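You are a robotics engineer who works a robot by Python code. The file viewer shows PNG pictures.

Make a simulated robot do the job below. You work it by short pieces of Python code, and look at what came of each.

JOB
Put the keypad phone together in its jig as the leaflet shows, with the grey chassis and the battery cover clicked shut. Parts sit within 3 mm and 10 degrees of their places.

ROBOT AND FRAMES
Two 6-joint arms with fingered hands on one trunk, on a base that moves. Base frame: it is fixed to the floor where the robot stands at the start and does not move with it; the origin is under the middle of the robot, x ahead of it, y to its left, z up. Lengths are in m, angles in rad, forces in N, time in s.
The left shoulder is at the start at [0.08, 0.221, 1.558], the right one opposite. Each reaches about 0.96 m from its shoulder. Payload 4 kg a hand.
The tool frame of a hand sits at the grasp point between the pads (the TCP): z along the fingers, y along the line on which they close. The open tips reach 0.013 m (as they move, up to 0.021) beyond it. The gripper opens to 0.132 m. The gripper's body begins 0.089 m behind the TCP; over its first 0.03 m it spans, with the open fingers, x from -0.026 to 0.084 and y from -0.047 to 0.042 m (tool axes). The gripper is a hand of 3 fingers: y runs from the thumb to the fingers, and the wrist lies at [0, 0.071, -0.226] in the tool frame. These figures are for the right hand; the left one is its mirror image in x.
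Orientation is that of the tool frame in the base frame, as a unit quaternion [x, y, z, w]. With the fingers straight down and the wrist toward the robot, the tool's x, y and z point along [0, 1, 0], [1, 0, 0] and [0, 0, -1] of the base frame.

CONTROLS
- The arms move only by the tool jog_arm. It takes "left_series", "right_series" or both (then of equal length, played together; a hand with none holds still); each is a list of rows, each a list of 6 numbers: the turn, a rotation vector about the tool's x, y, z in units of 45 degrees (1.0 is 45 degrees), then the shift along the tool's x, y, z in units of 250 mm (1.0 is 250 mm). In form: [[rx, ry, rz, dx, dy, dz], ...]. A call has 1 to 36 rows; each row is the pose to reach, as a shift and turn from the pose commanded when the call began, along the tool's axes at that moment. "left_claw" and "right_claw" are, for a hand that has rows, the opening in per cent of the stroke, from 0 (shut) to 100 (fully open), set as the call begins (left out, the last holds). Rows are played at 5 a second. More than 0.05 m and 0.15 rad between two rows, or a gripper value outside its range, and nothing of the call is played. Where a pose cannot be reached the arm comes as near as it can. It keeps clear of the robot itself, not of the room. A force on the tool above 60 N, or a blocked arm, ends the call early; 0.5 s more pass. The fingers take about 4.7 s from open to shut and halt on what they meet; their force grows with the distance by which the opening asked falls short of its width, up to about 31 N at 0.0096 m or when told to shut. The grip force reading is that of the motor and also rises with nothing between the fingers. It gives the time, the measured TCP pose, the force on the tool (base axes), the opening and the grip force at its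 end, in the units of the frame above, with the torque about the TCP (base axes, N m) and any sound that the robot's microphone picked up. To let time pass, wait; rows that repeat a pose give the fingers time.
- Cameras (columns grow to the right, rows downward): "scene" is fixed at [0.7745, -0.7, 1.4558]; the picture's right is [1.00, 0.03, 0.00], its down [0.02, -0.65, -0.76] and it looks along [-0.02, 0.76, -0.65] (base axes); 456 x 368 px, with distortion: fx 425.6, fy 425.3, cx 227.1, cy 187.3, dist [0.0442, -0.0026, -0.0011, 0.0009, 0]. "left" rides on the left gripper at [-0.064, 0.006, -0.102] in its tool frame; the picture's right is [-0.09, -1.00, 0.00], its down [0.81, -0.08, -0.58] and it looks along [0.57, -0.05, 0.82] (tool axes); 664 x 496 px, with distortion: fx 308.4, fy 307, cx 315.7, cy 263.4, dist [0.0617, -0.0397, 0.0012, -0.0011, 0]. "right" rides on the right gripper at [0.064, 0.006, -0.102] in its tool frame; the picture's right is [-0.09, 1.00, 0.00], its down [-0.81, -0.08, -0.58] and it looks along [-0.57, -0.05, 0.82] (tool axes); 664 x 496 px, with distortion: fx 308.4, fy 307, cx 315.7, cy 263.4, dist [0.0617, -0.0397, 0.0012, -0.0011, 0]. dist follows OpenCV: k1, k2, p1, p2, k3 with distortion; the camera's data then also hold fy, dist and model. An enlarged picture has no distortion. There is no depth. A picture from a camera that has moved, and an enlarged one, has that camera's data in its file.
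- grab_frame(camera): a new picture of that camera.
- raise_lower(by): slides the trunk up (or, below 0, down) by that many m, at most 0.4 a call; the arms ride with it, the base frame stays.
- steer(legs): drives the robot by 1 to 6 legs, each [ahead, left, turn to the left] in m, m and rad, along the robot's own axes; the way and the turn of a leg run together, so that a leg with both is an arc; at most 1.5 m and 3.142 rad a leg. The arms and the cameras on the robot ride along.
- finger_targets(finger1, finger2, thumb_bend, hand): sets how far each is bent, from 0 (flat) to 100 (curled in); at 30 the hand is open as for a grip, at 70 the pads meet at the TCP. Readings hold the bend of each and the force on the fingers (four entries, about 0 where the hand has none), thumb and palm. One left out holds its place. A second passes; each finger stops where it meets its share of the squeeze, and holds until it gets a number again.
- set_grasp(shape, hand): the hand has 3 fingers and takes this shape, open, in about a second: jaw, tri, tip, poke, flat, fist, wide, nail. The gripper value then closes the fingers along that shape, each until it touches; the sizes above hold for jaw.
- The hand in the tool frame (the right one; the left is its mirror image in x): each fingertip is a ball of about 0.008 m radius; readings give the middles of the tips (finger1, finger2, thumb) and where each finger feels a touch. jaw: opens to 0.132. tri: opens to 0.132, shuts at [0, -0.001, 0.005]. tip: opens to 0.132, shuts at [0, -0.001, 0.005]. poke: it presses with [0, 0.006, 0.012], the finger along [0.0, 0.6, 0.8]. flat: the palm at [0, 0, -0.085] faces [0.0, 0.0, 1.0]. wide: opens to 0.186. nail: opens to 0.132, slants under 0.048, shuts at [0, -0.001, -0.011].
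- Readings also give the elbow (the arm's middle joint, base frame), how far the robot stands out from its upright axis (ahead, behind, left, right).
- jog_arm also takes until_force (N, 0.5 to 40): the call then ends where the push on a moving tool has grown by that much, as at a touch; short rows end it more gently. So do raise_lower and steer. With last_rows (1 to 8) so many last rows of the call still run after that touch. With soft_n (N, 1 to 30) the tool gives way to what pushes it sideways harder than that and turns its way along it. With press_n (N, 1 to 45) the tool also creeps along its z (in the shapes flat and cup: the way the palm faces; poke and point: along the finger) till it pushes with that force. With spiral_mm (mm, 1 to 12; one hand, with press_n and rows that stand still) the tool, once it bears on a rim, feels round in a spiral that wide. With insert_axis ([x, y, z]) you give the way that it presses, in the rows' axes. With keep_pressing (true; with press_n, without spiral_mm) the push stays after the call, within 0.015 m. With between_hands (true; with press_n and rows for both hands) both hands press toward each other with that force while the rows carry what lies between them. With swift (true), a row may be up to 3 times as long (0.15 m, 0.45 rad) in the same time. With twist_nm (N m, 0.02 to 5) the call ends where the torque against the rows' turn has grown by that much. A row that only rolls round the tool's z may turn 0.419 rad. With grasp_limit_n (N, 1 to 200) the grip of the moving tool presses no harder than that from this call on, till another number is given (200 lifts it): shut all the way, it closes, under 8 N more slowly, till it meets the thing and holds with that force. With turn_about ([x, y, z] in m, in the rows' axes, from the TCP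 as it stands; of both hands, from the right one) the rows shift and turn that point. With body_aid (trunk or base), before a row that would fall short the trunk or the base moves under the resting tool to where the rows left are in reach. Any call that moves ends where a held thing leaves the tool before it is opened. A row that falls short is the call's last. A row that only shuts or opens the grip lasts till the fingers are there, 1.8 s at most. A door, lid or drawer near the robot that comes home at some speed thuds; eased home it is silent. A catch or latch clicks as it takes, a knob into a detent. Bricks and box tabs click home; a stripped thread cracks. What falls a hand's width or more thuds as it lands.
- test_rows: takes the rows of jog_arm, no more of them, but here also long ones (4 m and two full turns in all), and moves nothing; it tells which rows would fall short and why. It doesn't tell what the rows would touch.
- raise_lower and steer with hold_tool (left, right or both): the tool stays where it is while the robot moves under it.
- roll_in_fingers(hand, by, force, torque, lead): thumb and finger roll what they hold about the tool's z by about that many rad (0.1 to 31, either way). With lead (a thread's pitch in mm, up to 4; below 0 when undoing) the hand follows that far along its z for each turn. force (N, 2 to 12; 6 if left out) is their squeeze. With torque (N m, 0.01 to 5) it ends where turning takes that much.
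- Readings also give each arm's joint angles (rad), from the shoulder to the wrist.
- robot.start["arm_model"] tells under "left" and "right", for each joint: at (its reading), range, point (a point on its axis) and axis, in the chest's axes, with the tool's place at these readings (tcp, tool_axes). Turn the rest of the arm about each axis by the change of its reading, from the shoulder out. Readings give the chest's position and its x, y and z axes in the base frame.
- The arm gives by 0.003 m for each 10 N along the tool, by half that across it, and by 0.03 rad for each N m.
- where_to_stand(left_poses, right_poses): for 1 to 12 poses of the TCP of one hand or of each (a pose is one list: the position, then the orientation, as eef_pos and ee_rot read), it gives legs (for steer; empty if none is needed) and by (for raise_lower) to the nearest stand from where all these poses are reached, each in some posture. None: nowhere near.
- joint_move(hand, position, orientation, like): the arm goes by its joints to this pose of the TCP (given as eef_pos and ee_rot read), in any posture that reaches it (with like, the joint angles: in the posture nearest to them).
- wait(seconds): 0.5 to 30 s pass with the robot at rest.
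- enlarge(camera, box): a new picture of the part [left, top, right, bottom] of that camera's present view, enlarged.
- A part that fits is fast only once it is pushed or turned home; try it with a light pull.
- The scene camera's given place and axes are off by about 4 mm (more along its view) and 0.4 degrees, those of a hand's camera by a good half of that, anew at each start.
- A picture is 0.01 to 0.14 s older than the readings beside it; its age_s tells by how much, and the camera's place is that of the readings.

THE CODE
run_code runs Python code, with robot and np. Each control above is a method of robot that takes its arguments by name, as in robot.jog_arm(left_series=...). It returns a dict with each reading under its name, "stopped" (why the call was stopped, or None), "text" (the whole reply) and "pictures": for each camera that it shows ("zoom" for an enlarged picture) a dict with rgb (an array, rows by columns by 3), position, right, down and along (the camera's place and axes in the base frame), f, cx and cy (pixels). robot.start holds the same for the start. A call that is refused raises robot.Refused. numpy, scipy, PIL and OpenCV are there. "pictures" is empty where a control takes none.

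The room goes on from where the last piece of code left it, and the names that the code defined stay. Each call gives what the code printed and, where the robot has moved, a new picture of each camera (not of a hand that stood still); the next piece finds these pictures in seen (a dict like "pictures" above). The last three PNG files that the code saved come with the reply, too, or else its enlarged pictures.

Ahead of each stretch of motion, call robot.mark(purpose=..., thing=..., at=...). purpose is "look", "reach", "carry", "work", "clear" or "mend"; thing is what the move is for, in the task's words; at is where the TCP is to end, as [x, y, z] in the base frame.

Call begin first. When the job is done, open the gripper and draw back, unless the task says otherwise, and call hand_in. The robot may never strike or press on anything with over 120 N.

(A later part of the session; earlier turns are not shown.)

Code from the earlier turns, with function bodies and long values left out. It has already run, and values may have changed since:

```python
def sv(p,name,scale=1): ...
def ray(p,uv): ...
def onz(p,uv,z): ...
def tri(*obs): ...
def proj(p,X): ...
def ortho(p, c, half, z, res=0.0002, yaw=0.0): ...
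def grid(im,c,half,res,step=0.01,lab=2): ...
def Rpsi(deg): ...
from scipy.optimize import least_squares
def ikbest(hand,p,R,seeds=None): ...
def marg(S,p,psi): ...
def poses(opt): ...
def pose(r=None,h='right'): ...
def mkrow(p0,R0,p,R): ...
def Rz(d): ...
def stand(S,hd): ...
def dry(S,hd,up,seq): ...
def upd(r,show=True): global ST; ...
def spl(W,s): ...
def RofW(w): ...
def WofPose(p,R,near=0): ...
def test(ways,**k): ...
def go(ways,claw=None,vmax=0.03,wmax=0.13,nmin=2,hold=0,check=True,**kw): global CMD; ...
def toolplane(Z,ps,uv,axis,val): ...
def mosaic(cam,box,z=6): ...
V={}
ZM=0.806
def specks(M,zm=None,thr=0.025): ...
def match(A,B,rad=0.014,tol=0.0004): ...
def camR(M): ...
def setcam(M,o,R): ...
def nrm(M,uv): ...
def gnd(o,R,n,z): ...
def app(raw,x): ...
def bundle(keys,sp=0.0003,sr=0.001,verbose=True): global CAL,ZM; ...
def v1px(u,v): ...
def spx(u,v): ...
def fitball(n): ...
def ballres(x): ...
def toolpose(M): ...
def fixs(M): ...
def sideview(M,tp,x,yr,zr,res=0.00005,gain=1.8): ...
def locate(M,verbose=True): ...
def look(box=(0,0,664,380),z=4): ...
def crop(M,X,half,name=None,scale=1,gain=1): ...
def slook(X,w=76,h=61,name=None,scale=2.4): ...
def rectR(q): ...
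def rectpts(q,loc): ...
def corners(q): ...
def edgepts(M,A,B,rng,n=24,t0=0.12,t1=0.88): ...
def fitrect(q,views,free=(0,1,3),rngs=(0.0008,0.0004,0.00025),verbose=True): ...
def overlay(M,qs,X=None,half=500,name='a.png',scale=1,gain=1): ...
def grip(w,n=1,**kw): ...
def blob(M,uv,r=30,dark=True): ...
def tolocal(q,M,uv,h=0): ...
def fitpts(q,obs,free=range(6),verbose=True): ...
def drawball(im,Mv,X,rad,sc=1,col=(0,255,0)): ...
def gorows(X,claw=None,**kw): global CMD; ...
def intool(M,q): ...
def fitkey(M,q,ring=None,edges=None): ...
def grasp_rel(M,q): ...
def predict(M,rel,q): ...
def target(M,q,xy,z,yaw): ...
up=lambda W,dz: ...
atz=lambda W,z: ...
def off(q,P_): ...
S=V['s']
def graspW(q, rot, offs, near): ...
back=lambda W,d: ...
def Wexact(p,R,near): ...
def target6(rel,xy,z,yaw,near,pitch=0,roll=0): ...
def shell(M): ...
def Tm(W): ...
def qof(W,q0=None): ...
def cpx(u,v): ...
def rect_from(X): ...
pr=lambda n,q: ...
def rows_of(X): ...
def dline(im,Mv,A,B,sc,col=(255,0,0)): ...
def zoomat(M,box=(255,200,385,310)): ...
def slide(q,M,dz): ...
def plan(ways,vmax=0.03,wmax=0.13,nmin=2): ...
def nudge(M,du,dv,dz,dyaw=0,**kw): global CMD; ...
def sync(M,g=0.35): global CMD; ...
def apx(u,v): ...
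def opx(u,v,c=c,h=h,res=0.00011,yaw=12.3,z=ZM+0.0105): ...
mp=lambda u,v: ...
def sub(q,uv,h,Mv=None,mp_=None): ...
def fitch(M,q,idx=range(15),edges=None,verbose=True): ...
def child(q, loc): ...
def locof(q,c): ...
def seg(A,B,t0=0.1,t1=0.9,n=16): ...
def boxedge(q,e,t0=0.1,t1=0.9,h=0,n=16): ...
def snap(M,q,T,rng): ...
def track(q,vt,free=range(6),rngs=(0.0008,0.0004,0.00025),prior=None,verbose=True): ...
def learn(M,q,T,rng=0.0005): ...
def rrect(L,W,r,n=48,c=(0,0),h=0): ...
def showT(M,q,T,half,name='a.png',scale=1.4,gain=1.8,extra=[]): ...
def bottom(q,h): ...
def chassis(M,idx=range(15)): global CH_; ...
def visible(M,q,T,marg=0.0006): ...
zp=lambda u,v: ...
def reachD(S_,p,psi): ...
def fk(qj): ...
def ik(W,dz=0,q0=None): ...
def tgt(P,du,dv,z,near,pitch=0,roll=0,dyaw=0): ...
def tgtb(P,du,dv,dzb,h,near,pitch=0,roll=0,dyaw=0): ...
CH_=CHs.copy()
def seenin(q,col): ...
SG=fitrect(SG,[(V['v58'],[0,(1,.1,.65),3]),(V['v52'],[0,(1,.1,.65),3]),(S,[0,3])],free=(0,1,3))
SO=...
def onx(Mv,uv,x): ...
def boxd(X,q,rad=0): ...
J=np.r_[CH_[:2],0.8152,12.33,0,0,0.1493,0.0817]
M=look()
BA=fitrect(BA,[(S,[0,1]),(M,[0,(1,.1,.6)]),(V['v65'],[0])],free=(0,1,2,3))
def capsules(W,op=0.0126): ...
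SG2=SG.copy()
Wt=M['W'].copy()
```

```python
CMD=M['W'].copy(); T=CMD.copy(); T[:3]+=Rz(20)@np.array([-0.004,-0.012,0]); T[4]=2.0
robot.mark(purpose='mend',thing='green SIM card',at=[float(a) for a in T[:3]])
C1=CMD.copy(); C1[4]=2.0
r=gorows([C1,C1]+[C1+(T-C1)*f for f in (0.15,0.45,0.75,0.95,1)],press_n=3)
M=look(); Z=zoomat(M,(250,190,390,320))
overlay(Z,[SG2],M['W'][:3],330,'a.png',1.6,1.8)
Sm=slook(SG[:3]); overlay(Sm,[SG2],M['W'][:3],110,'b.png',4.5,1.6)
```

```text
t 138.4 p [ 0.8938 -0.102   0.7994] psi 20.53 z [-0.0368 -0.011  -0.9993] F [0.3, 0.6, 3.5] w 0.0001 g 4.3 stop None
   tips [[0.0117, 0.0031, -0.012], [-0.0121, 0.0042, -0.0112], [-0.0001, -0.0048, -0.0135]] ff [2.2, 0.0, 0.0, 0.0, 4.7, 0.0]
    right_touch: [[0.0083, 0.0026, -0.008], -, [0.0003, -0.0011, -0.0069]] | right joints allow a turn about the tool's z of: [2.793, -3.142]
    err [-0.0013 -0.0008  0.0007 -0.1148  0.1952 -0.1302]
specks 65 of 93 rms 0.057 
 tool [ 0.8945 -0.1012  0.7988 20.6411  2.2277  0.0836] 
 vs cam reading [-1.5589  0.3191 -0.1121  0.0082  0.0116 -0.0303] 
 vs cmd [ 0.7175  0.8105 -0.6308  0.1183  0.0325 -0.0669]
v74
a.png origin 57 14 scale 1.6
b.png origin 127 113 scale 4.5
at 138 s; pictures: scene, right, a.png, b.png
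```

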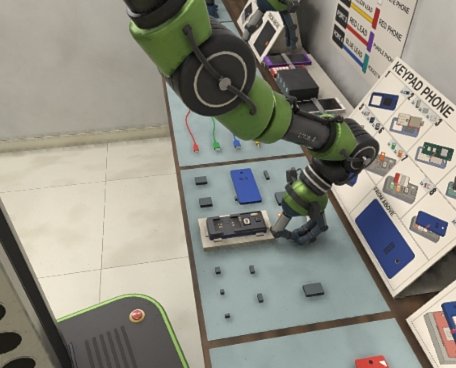

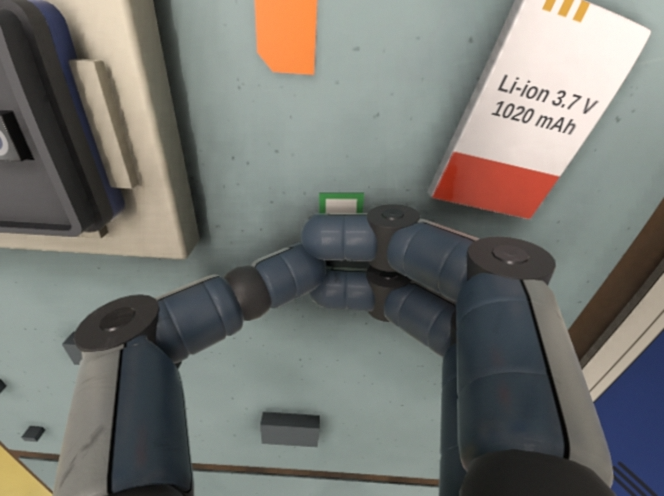

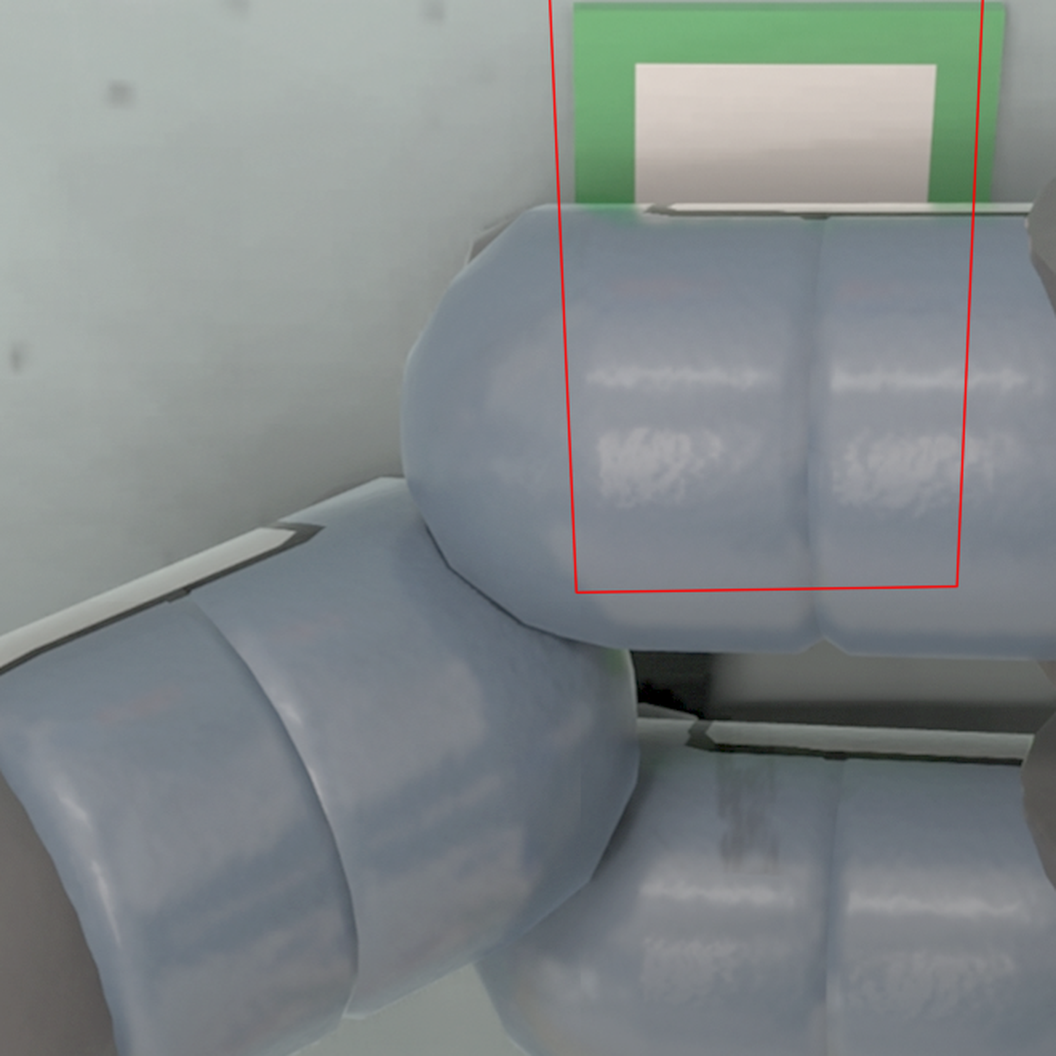

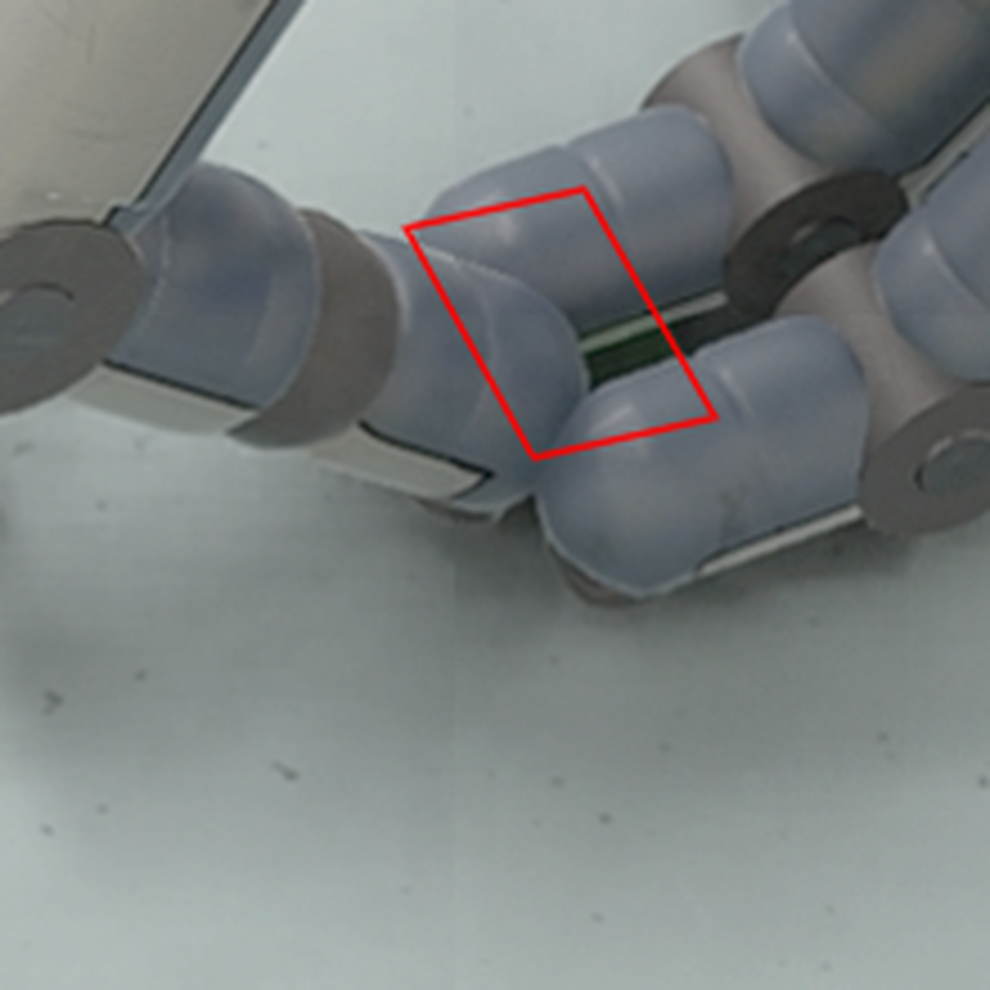

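```python
q=SG2.copy(); q[:3]+=Rz(18)@np.array([0.0005,-0.0025,0]); q[3]=16
SG2=fitrect(q,[(M,[(0,.03,.28),(2,.72,.97),3])],free=(0,1,3),rngs=(0.0012,0.0005,0.00025))
# white label as a template
LB=np.array([0,0.0078,0,0.0105,0.0056])
lb=fitrect(child(SG,LB),[(V['v69'],[0,1,2,3])],free=(0,1,6,7)); LB=np.r_[Rz(-SG[3])@(lb[:3]-SG[:3]),lb[6:8]]; print(LB)
def rectT(loc,n=14):
    q=np.r_[np.zeros(6),loc[3:5]]; T=np.concatenate([boxedge(q,e,n=n) for e in range(4)]); T[:,:3]+=loc[:3]; return T
TLB=rectT(LB)
SG2=track(SG2,[(M,TLB[TLB[:,1]>0.006])],free=(0,1,3))
overlay(M,[SG2,child(SG2,LB)],None,300,'a.png',1.7,1.5)
for psi in (16,12,8,4,0):
    s=''
    for dx in (0,0.0015,0.003):
        Wt=graspW(SG2,psi-SG2[3],[dx,-0.001,-0.0035],20); Wt[4]=3.3
        s+=' %5.1f'%(boxd(capsules(Wt,0.0126),BA)*1000)
    x,mg,e=ik(Wt); print(psi,s,'jig %.1f'%(boxd(capsules(Wt),J)*1000),x.round(2),round(e,4))
```

```text
fit [901.02 -89.25 803.    16.33   0.     0.    15.    25.  ] res px [(0, 19, 0.0), (2, 20, 0.0), (3, 22, 0.1)]
fit [890.25 -81.94 803.    20.35   0.     0.    10.57   5.57] res px [(0, 24, 0.0), (1, 24, 0.1), (2, 24, 0.0), (3, 24, 0.1)]
[-0.      0.0077  0.      0.0106  0.0056]
track [901.01 -89.1  803.    16.61   0.     0.  ] n 41 med 0.04 p90 0.27
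a.png origin 1061 623 scale 1.7
16   -3.4  -2.6  -1.8 jig 13.7 [ 0.    0.56  0.35  0.14 -1.65  0.16] 0.0
12   -2.4  -1.4  -0.4 jig 13.5 [ 0.01  0.54  0.39  0.18 -1.66  0.21] 0.0
8   -1.0   0.2   1.4 jig 13.4 [ 0.02  0.52  0.42  0.22 -1.67  0.26] 0.0
4    0.5   1.9   3.3 jig 13.4 [ 0.04  0.5   0.46  0.26 -1.67  0.31] 0.0
0    2.0   3.4   4.8 jig 13.6 [ 0.05  0.48  0.49  0.3  -1.68  0.36] 0.0
at 138 s; pictures: a.png
```

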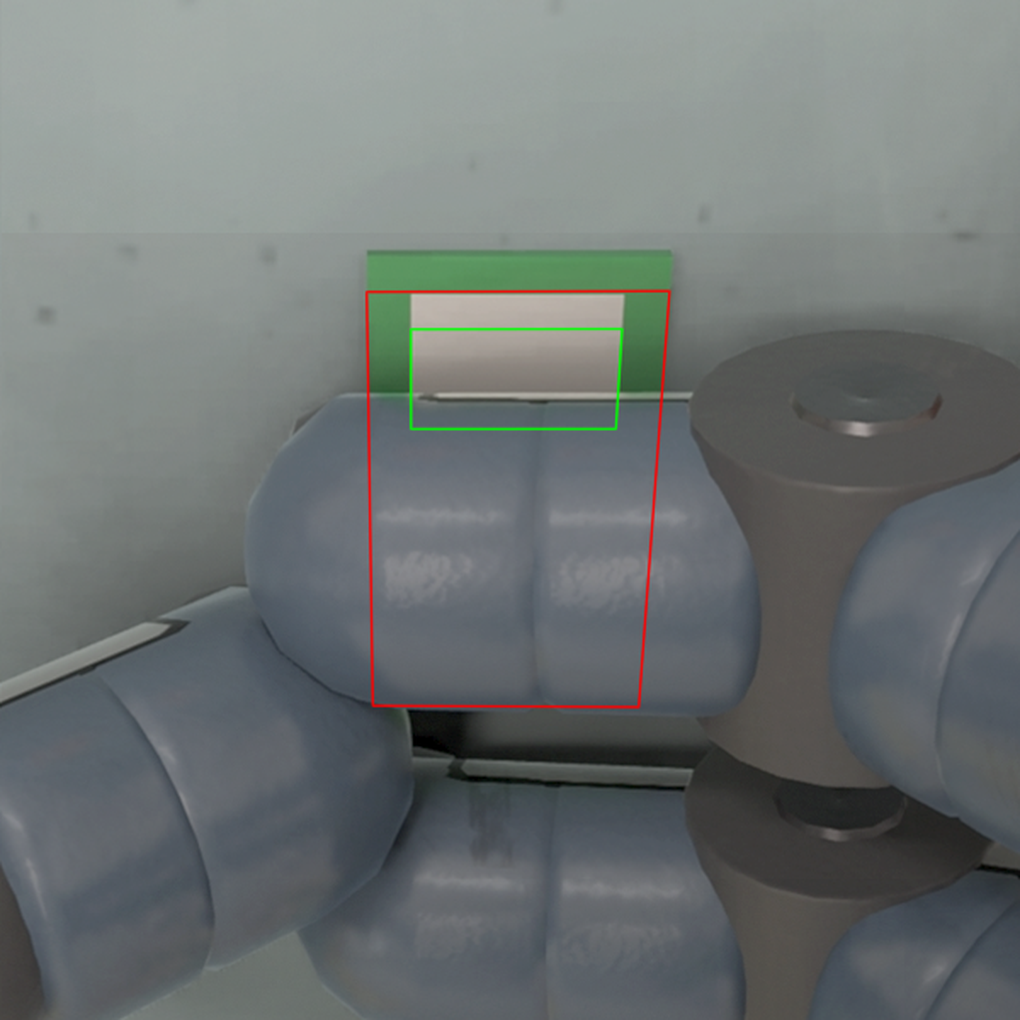

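```python
q=SG2.copy(); q[:3]+=Rz(16.5)@np.array([0,0.002,0])
SG2=track(q,[(M,TLB[TLB[:,1]>0.006])],free=(0,1,3))
overlay(M,[SG2,child(SG2,LB)],None,300,'a.png',1.7,1.5)
for psi in (16,12,8,6,4,2,0):
    s=''
    for dx in (0,0.001,0.002,0.003):
        Wt=graspW(SG2,psi-SG2[3],[dx,-0.001,-0.0035],20); Wt[4]=3.3
        s+=' %5.1f'%(boxd(capsules(Wt,0.0126),BA)*1000)
    x,mg,e=ik(Wt); print(psi,s,'jig %.1f'%(boxd(capsules(Wt),J)*1000),x.round(2),round(e,4))
for psi in (196.5,200):
    Wt=graspW(SG2,psi-SG2[3],[0,-0.001,-0.0035],200); Wt[4]=3.3
    x,mg,e=ik(Wt); print(psi,boxd(capsules(Wt,0.0126),BA),boxd(capsules(Wt),J),boxd(capsules(Wt),CH_),x.round(2),e)
for tl in (2,3.3,4.5):
  for oy in (-0.001,-0.0025):
    Wt=graspW(SO,0,[0,oy,-0.0035],20); Wt[4]=tl
    print('orange',tl,oy,[round(boxd(capsules(Wt,0.011),b,rr)*1000,1) for b,rr in ((BA,0),(J,0),(CH_,0.005))])
```

```text
track [900.44 -87.32 803.    16.3    0.     0.  ] n 41 med 0.01 p90 0.03
a.png origin 1061 605 scale 1.7
16   -4.2  -3.8  -3.4  -2.8 jig 13.5 [-0.    0.56  0.34  0.14 -1.65  0.16] 0.0
12   -3.5  -2.9  -2.3  -1.6 jig 13.3 [ 0.01  0.54  0.38  0.18 -1.66  0.21] 0.0
8   -2.4  -1.7  -0.9  -0.1 jig 13.2 [ 0.02  0.52  0.42  0.22 -1.67  0.26] 0.0
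6   -1.8  -1.0  -0.1   0.8 jig 13.2 [ 0.03  0.51  0.44  0.24 -1.67  0.29] 0.0
4   -1.1  -0.2   0.7   1.6 jig 13.3 [ 0.03  0.5   0.45  0.26 -1.67  0.31] 0.0
2   -0.4   0.5   1.4   2.4 jig 13.3 [ 0.04  0.49  0.47  0.28 -1.67  0.34] 0.0
0    0.3   1.2   2.2   3.1 jig 13.4 [ 0.04  0.48  0.49  0.3  -1.67  0.36] 0.0
196.5 0.00787779230148129 0.0010506534372515253 0.00717316659540564 [-0.12 -0.07  1.26 -0.46 -0.51 -2.49] 2.739373297924294e-09
200 0.007079519302424116 0.0006424375134098798 0.00706587688484369 [-0.11 -0.08  1.27 -0.37 -0.48 -2.63] 2.4798567459063125e-09
orange 2 -0.001 [np.float64(6.7), np.float64(-0.7), np.float64(0.8)]
orange 2 -0.0025 [np.float64(5.4), np.float64(0.2), np.float64(1.8)]
orange 3.3 -0.001 [np.float64(6.0), np.float64(0.1), np.float64(2.0)]
orange 3.3 -0.0025 [np.float64(4.7), np.float64(1.0), np.float64(3.0)]
orange 4.5 -0.001 [np.float64(5.3), np.float64(0.8), np.float64(3.1)]
orange 4.5 -0.0025 [np.float64(4.1), np.float64(1.8), np.float64(4.2)]
at 138 s; pictures: a.png
```

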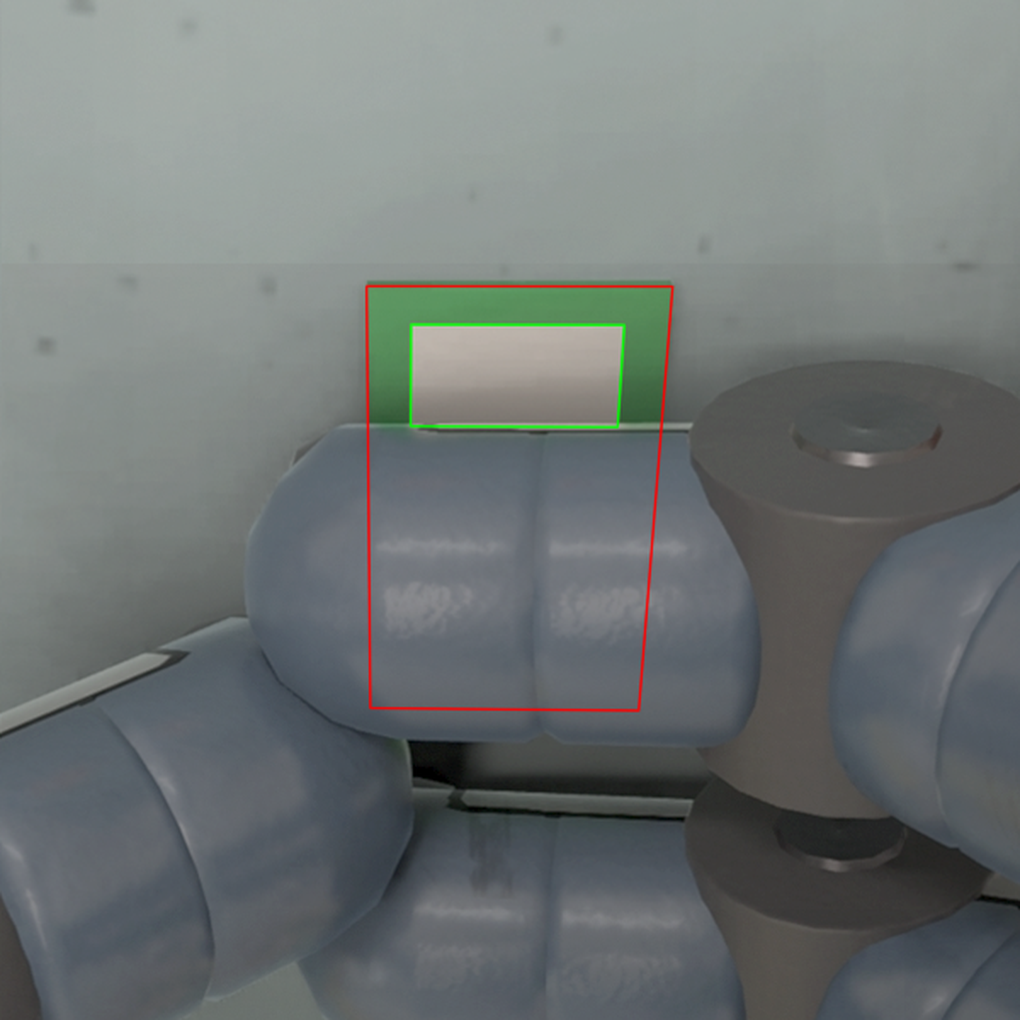

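```python
CMD=M['W'].copy(); CMD[2]-=0.0009
G=graspW(SG2,3.5-SG2[3],[0.0014,-0.0024,-0.0030],5); G[4]=2.8; print(G,boxd(capsules(G),BA))
robot.mark(purpose='mend',thing='green SIM card',at=[float(a) for a in G[:3]])
ways=[atz(CMD,0.8075),atz(G,0.8075),atz(G,0.8028)]
r=go(ways,claw=0.0132,vmax=0.008,wmax=0.09)
M=look(); SG2=track(SG2,[(M,visible(M,SG2,TLB))],free=(0,1,3)); print(intool(M,SG2)); Z=zoomat(M,(250,190,390,320))
tp=toolpose(M); print(((corners(SG2)-tp[0])@tp[1])*1000); print(boxd(capsules(atz(M['W'],0.7996)),BA))
overlay(Z,[SG2],None,330,'a.png',1.6,1.5)
Sm=slook(SG2[:3]); crop(Sm,SG2[:3],110,'b.png',4.5,1.6)
```

```text
[ 0.9029 -0.0886  0.8     3.5     2.8     0.    ] 0.0005684941084119141
t 141.1 p [ 0.9026 -0.0897  0.8025] psi 3.33 z [-0.0452 -0.0013 -0.999 ] F [0.2, -0.6, 1.0] w 0.0132 g 0.0 stop None
   tips [[0.0127, 0.0144, -0.0114], [-0.0119, 0.0147, -0.0108], [-0.0004, -0.0157, -0.0114]] ff [0.1, 0.0, 0.0, 0.0, 0.0, 0.1]
    right joints allow a turn about the tool's z of: [2.618, -3.491]
    err [-0.0003 -0.0011 -0.0003 -0.1759 -0.2075  0.0752]
specks 54 of 92 rms 0.073 
 tool [ 0.9029 -0.0893  0.8028  3.4006  2.5262  0.1297] 
 vs cam reading [-1.4385 -0.8214  0.7964  0.0112 -0.0785 -0.0115] 
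 vs cmd [-0.0012 -0.716   0.017  -0.0994 -0.2738  0.1297]
v75
track [900.48 -87.28 803.    16.19   0.     0.  ] n 59 med 0.06 p90 0.12
[ 0.0022 -0.0023 -0.0001]
[[ 16.0019   2.2286  -0.2452]
 [ -8.3775   7.7563  -0.5443]
 [-11.6988  -6.8575   0.0929]
 [ 12.6806 -12.3852   0.392 ]]
0.0011589782675184915
a.png origin 18 0 scale 1.6
b.png origin 118 75 scale 4.5
at 141 s; pictures: scene, right, a.png, b.png
```

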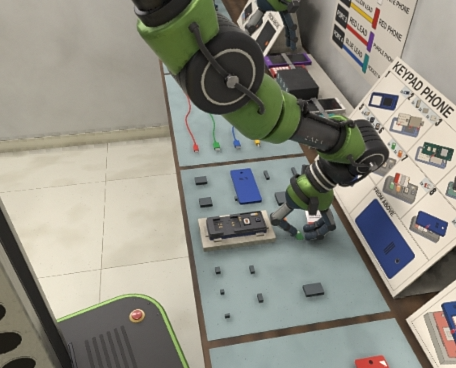

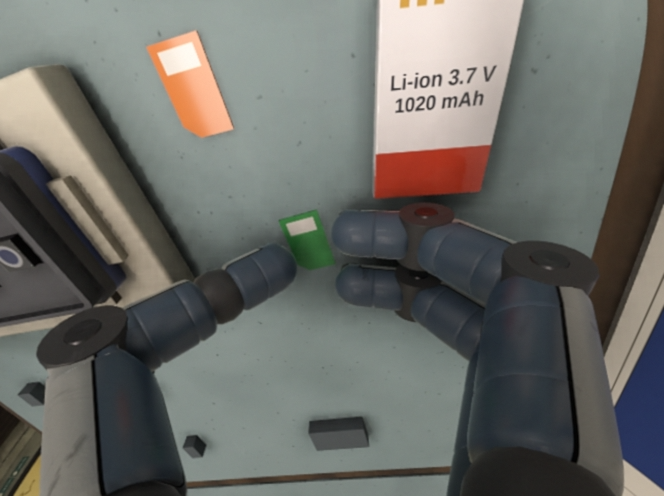

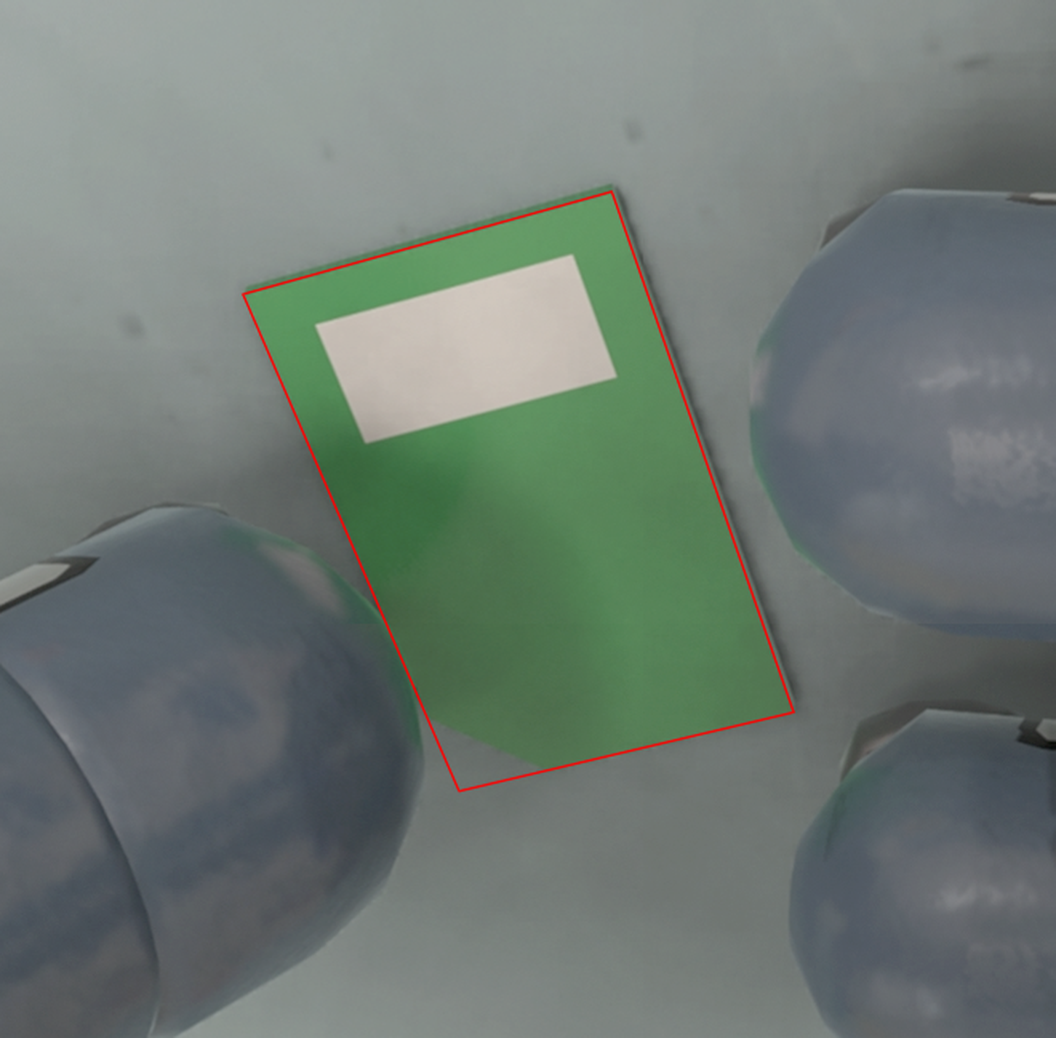

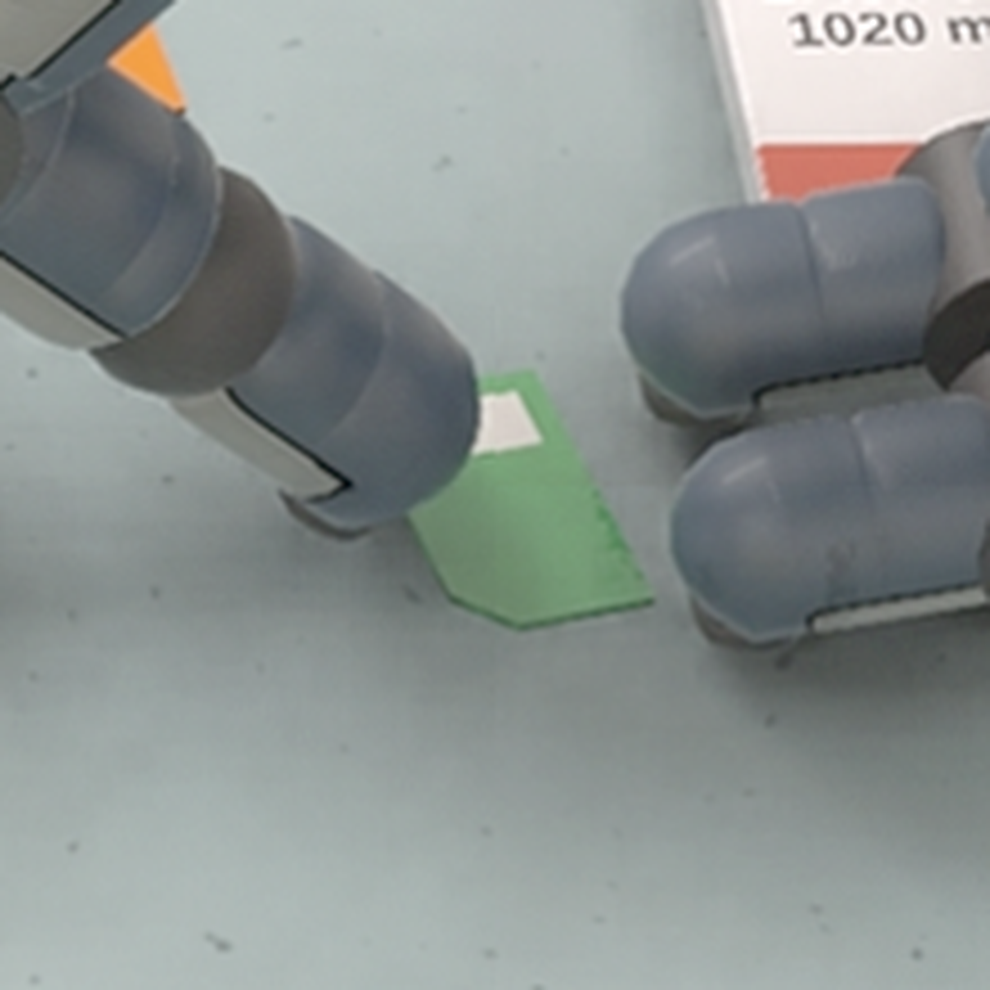

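```python
CMD=M['W'].copy(); T=CMD.copy(); T[1]+=0.0008; T[4]=2.9; T[2]-=0.001
r=gorows([CMD+(T-CMD)*0.7]+[T]*6,press_n=4)
M=look(); tp=toolpose(M); print(((corners(SG2)-tp[0])@tp[1])*1000)
Sm=slook(SG2[:3]); crop(Sm,SG2[:3],110,'b.png',4.5,1.6)
```

```text
t 143.1 p [ 0.9033 -0.0884  0.7994] psi 3.33 z [-0.0552 -0.0002 -0.9985] F [0.1, -1.1, 2.1] w 0.0125 g 0.1 stop None
   tips [[0.0127, 0.0144, -0.0114], [-0.0119, 0.0147, -0.0108], [0.0002, -0.0159, -0.0122]] ff [0.7, 0.6, 0.0, 0.0, 1.6, 0.0]
    right_mean force: [-0.63, -0.79, 3.7] | right_touch: [[0.0122, 0.015, -0.0033], [-0.0127, 0.0149, -0.003], [-0.0015, -0.0131, -0.0014]] | right joints allow a turn about the tool's z of: [2.618, -3.491]
    err [ 0.0004  0.0001 -0.0024 -0.0765  0.257   0.043 ]
specks 59 of 100 rms 0.064 
 tool [ 0.9027 -0.088   0.7998  3.4011  3.076   0.1212] 
 vs cam reading [-0.6796  1.5705  1.0191 -0.0117 -0.0045  0.0135] 
 vs cmd [-0.6368  0.392   0.3687  0.077  -0.081  -0.0515]
v76
[[ 14.7161   2.239   -3.3251]
 [ -9.6633   7.7637  -3.6736]
 [-12.9845  -6.8433  -2.8957]
 [ 11.3949 -12.368   -2.5472]]
b.png origin 118 75 scale 4.5
at 143 s; pictures: scene, right, b.png
```

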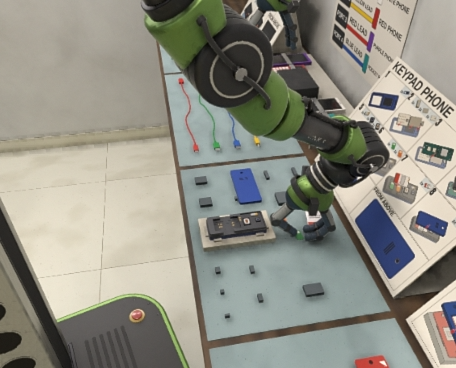

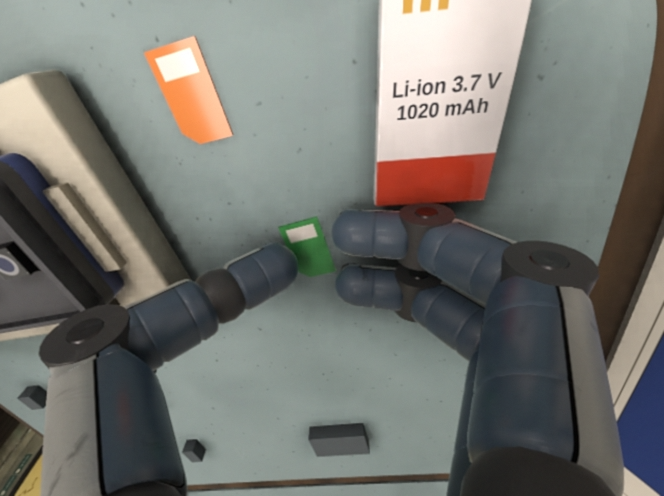

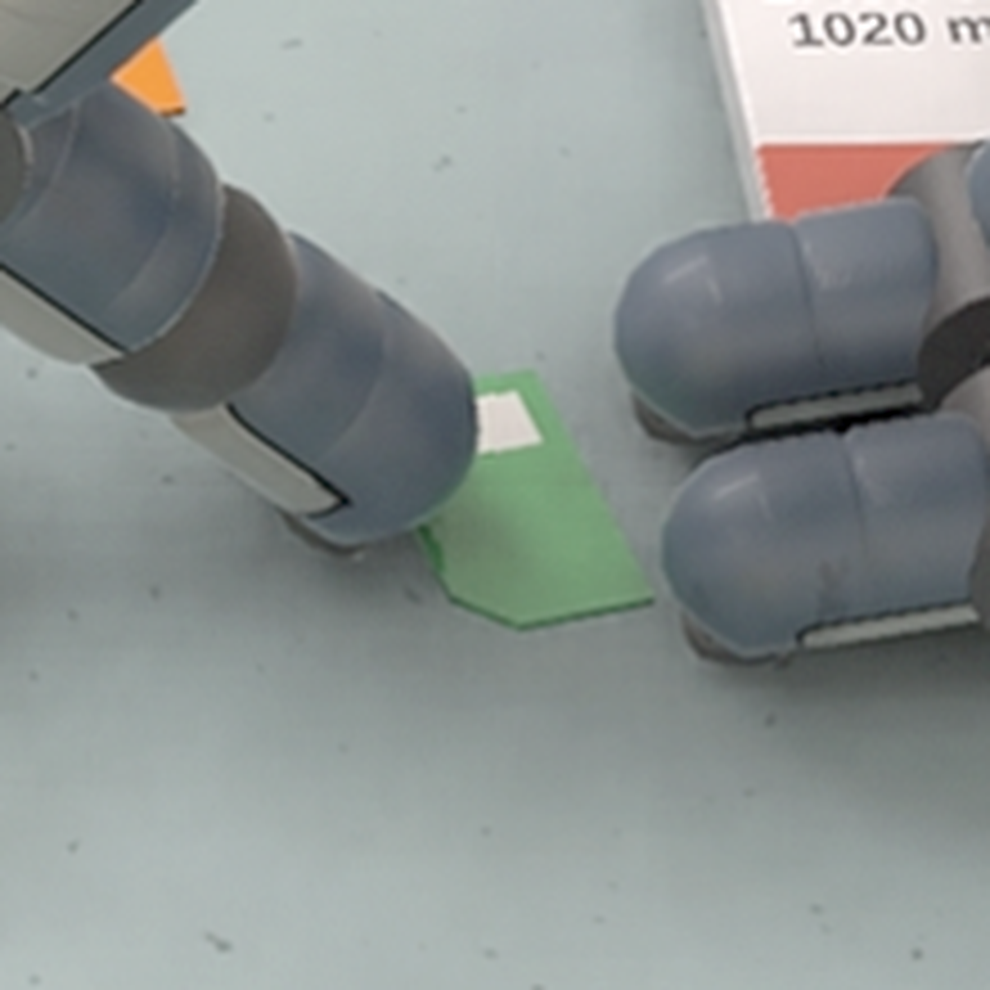

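```python
Z=zoomat(M,(310,240,390,300))
tp=toolpose(M); Xn=tp[0]+tp[1]@np.array([-0.0117,0.0097,-0.003])
crop(Z,Xn,(110,90),'a.png',5,2.4); crop(Sm,Xn,(40,32),'b.png',14,2.2)
```

```text
a.png origin 76 113 scale 5
b.png origin 229 181 scale 14
at 143 s; pictures: a.png, b.png
```

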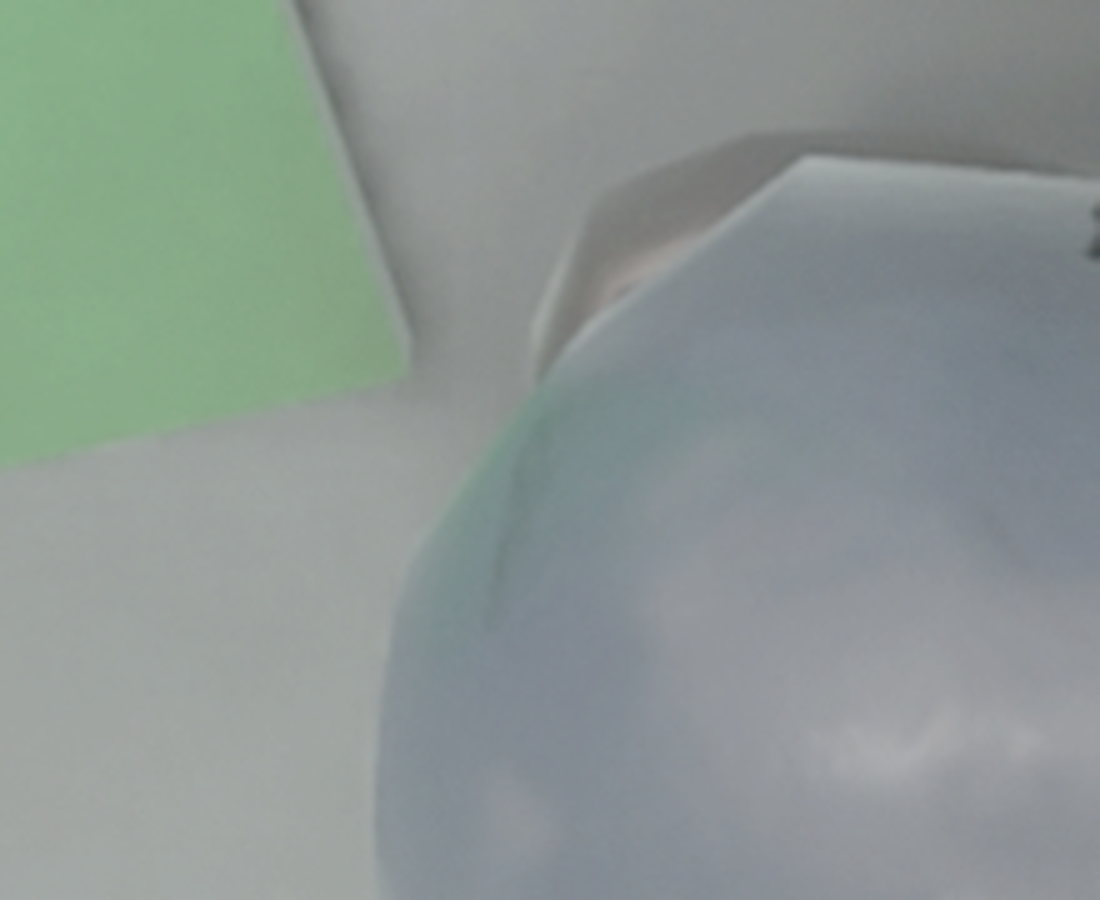

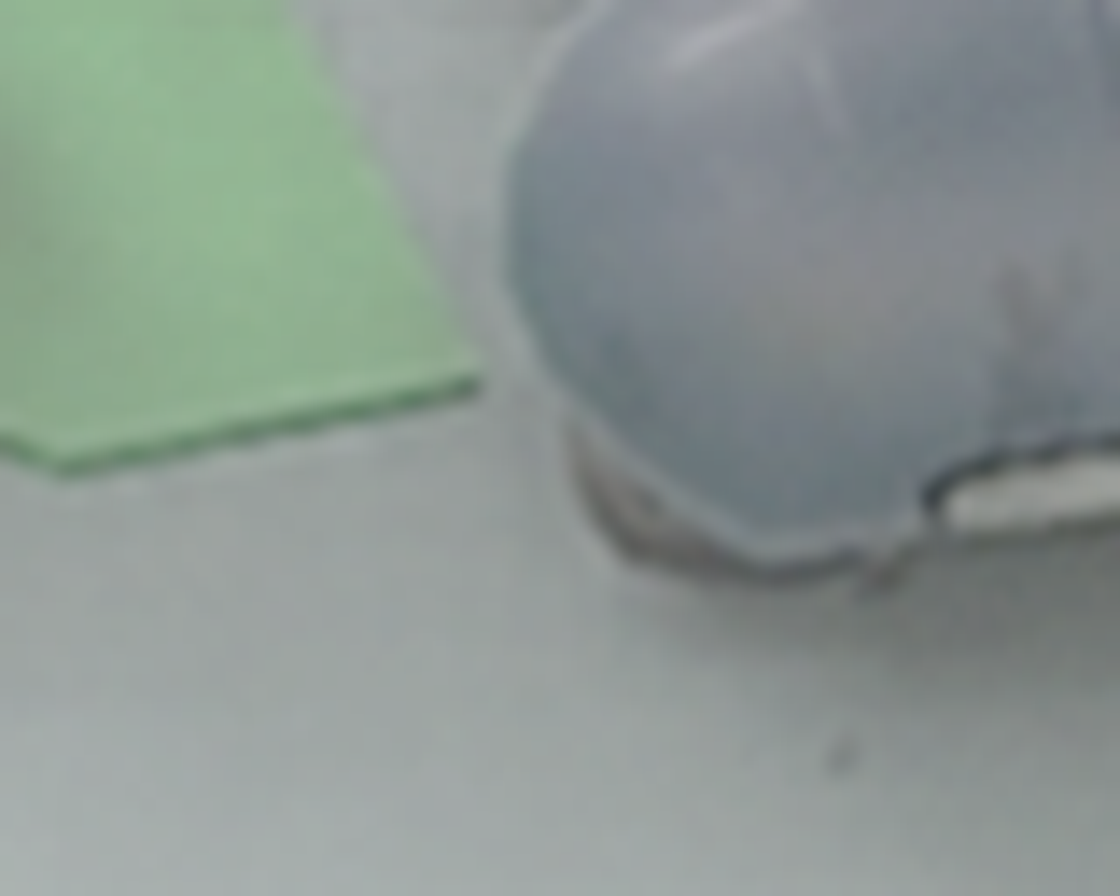

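```python
zp=lambda p:(np.array(p)+.5)/5-.5+[76,113]; sp=lambda p:(np.array(p)+.5)/14-.5+[229,181]
c=corners(SG2)[1]; print((proj(Z,c)-zp((409,372))),(proj(Sm,c)-sp((480,372))))
dS=proj(Sm,c)-sp((480,372)); dZ=proj(Z,c)-zp((409,372))
for xc in (-0.0117,-0.012):
  for a,b in [((590,200),(622,560)),((750,133),(765,588)),((528,335),(572,470))]:
    def f(x):
        A=tp[0]+tp[1]@np.array([xc+x[0],x[1],x[2]]); B=tp[0]+tp[1]@np.array([xc-x[0],x[1],x[2]])
        return np.r_[(proj(Z,A)-zp(a)-dZ)*.3,proj(Sm,B)-sp(b)-dS]
    s=least_squares(f,[0.004,0.01,-0.003],x_scale=1e-3); A=tp[0]+tp[1]@np.array([xc,s.x[1],s.x[2]]); print(xc,s.x*1000,'above mat %.2f'%((A[2]-ZM)*1000),s.fun.round(1))
```

```text
[-0.2077  0.7718] [-0.0203  0.2812]
-0.0117 [ 4.808  10.2035 -4.0996] above mat 1.09 [-0.2  0.5  0.4  0.7]
-0.0117 [ 8.6363 12.1609 -7.9598] above mat 4.84 [ 0.1 -0.3 -0.3 -0.4]
-0.0117 [ 3.206   9.2125 -5.0361] above mat 2.08 [-0.4  1.2  0.8  1.8]
-0.012 [ 5.3185 10.1274 -4.5846] above mat 1.58 [-0.5  1.   0.8  1.5]
-0.012 [ 9.2363 12.0655 -8.557 ] above mat 5.45 [-0.1  0.2  0.2  0.4]
-0.012 [ 3.6387  9.151  -5.4128] above mat 2.46 [-0.6  1.7  1.2  2.6]
at 143 s; pictures: none, as the robot has not moved
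```

```python
CMD=M['W'].copy()
r=gorows([CMD]*2,claw=0.0005,press_n=5,grasp_limit_n=5)
M=look(); print(intool(M,SG2)); Z=zoomat(M,(250,190,390,320))
overlay(Z,[SG2],None,330,'a.png',1.6,1.8)
Sm=slook(SG2[:3]); crop(Sm,SG2[:3],110,'b.png',4.5,1.8)
```

```text
t 144.1 p [ 0.9047 -0.0885  0.8   ] psi 3.33 z [-0.0552 -0.0002 -0.9985] F [-0.6, -0.7, 4.6] w 0.0054 g 5.5 stop None
   tips [[0.0125, 0.0108, -0.0105], [-0.012, 0.0106, -0.011], [0.0002, -0.0118, -0.012]] ff [3.7, 2.5, 0.0, 0.0, 8.7, 0.0]
    right_mean force: [-0.87, 0.59, 4.59] | right_touch: [[0.0094, 0.0059, -0.003], [-0.0089, 0.005, -0.0031], [-0.0004, -0.0095, -0.002]] | right joints allow a turn about the tool's z of: [2.618, -3.491]
    err [ 0.002  -0.0005  0.0002 -0.077   0.081   0.0515]
specks 55 of 86 rms 0.066 
 tool [ 0.9037 -0.0877  0.7997  3.3838  3.1008  0.138 ] 
 vs cam reading [-1.4064  0.589   0.8776  0.0268 -0.1643 -0.0205] 
 vs cmd [-0.9597  0.7887 -0.2916  0.0597 -0.0562 -0.0347]
v77
[ 0.0006 -0.0034 -0.0031]
a.png origin 3 36 scale 1.6
b.png origin 118 75 scale 4.5
at 144 s; pictures: scene, right, a.png, b.png
```

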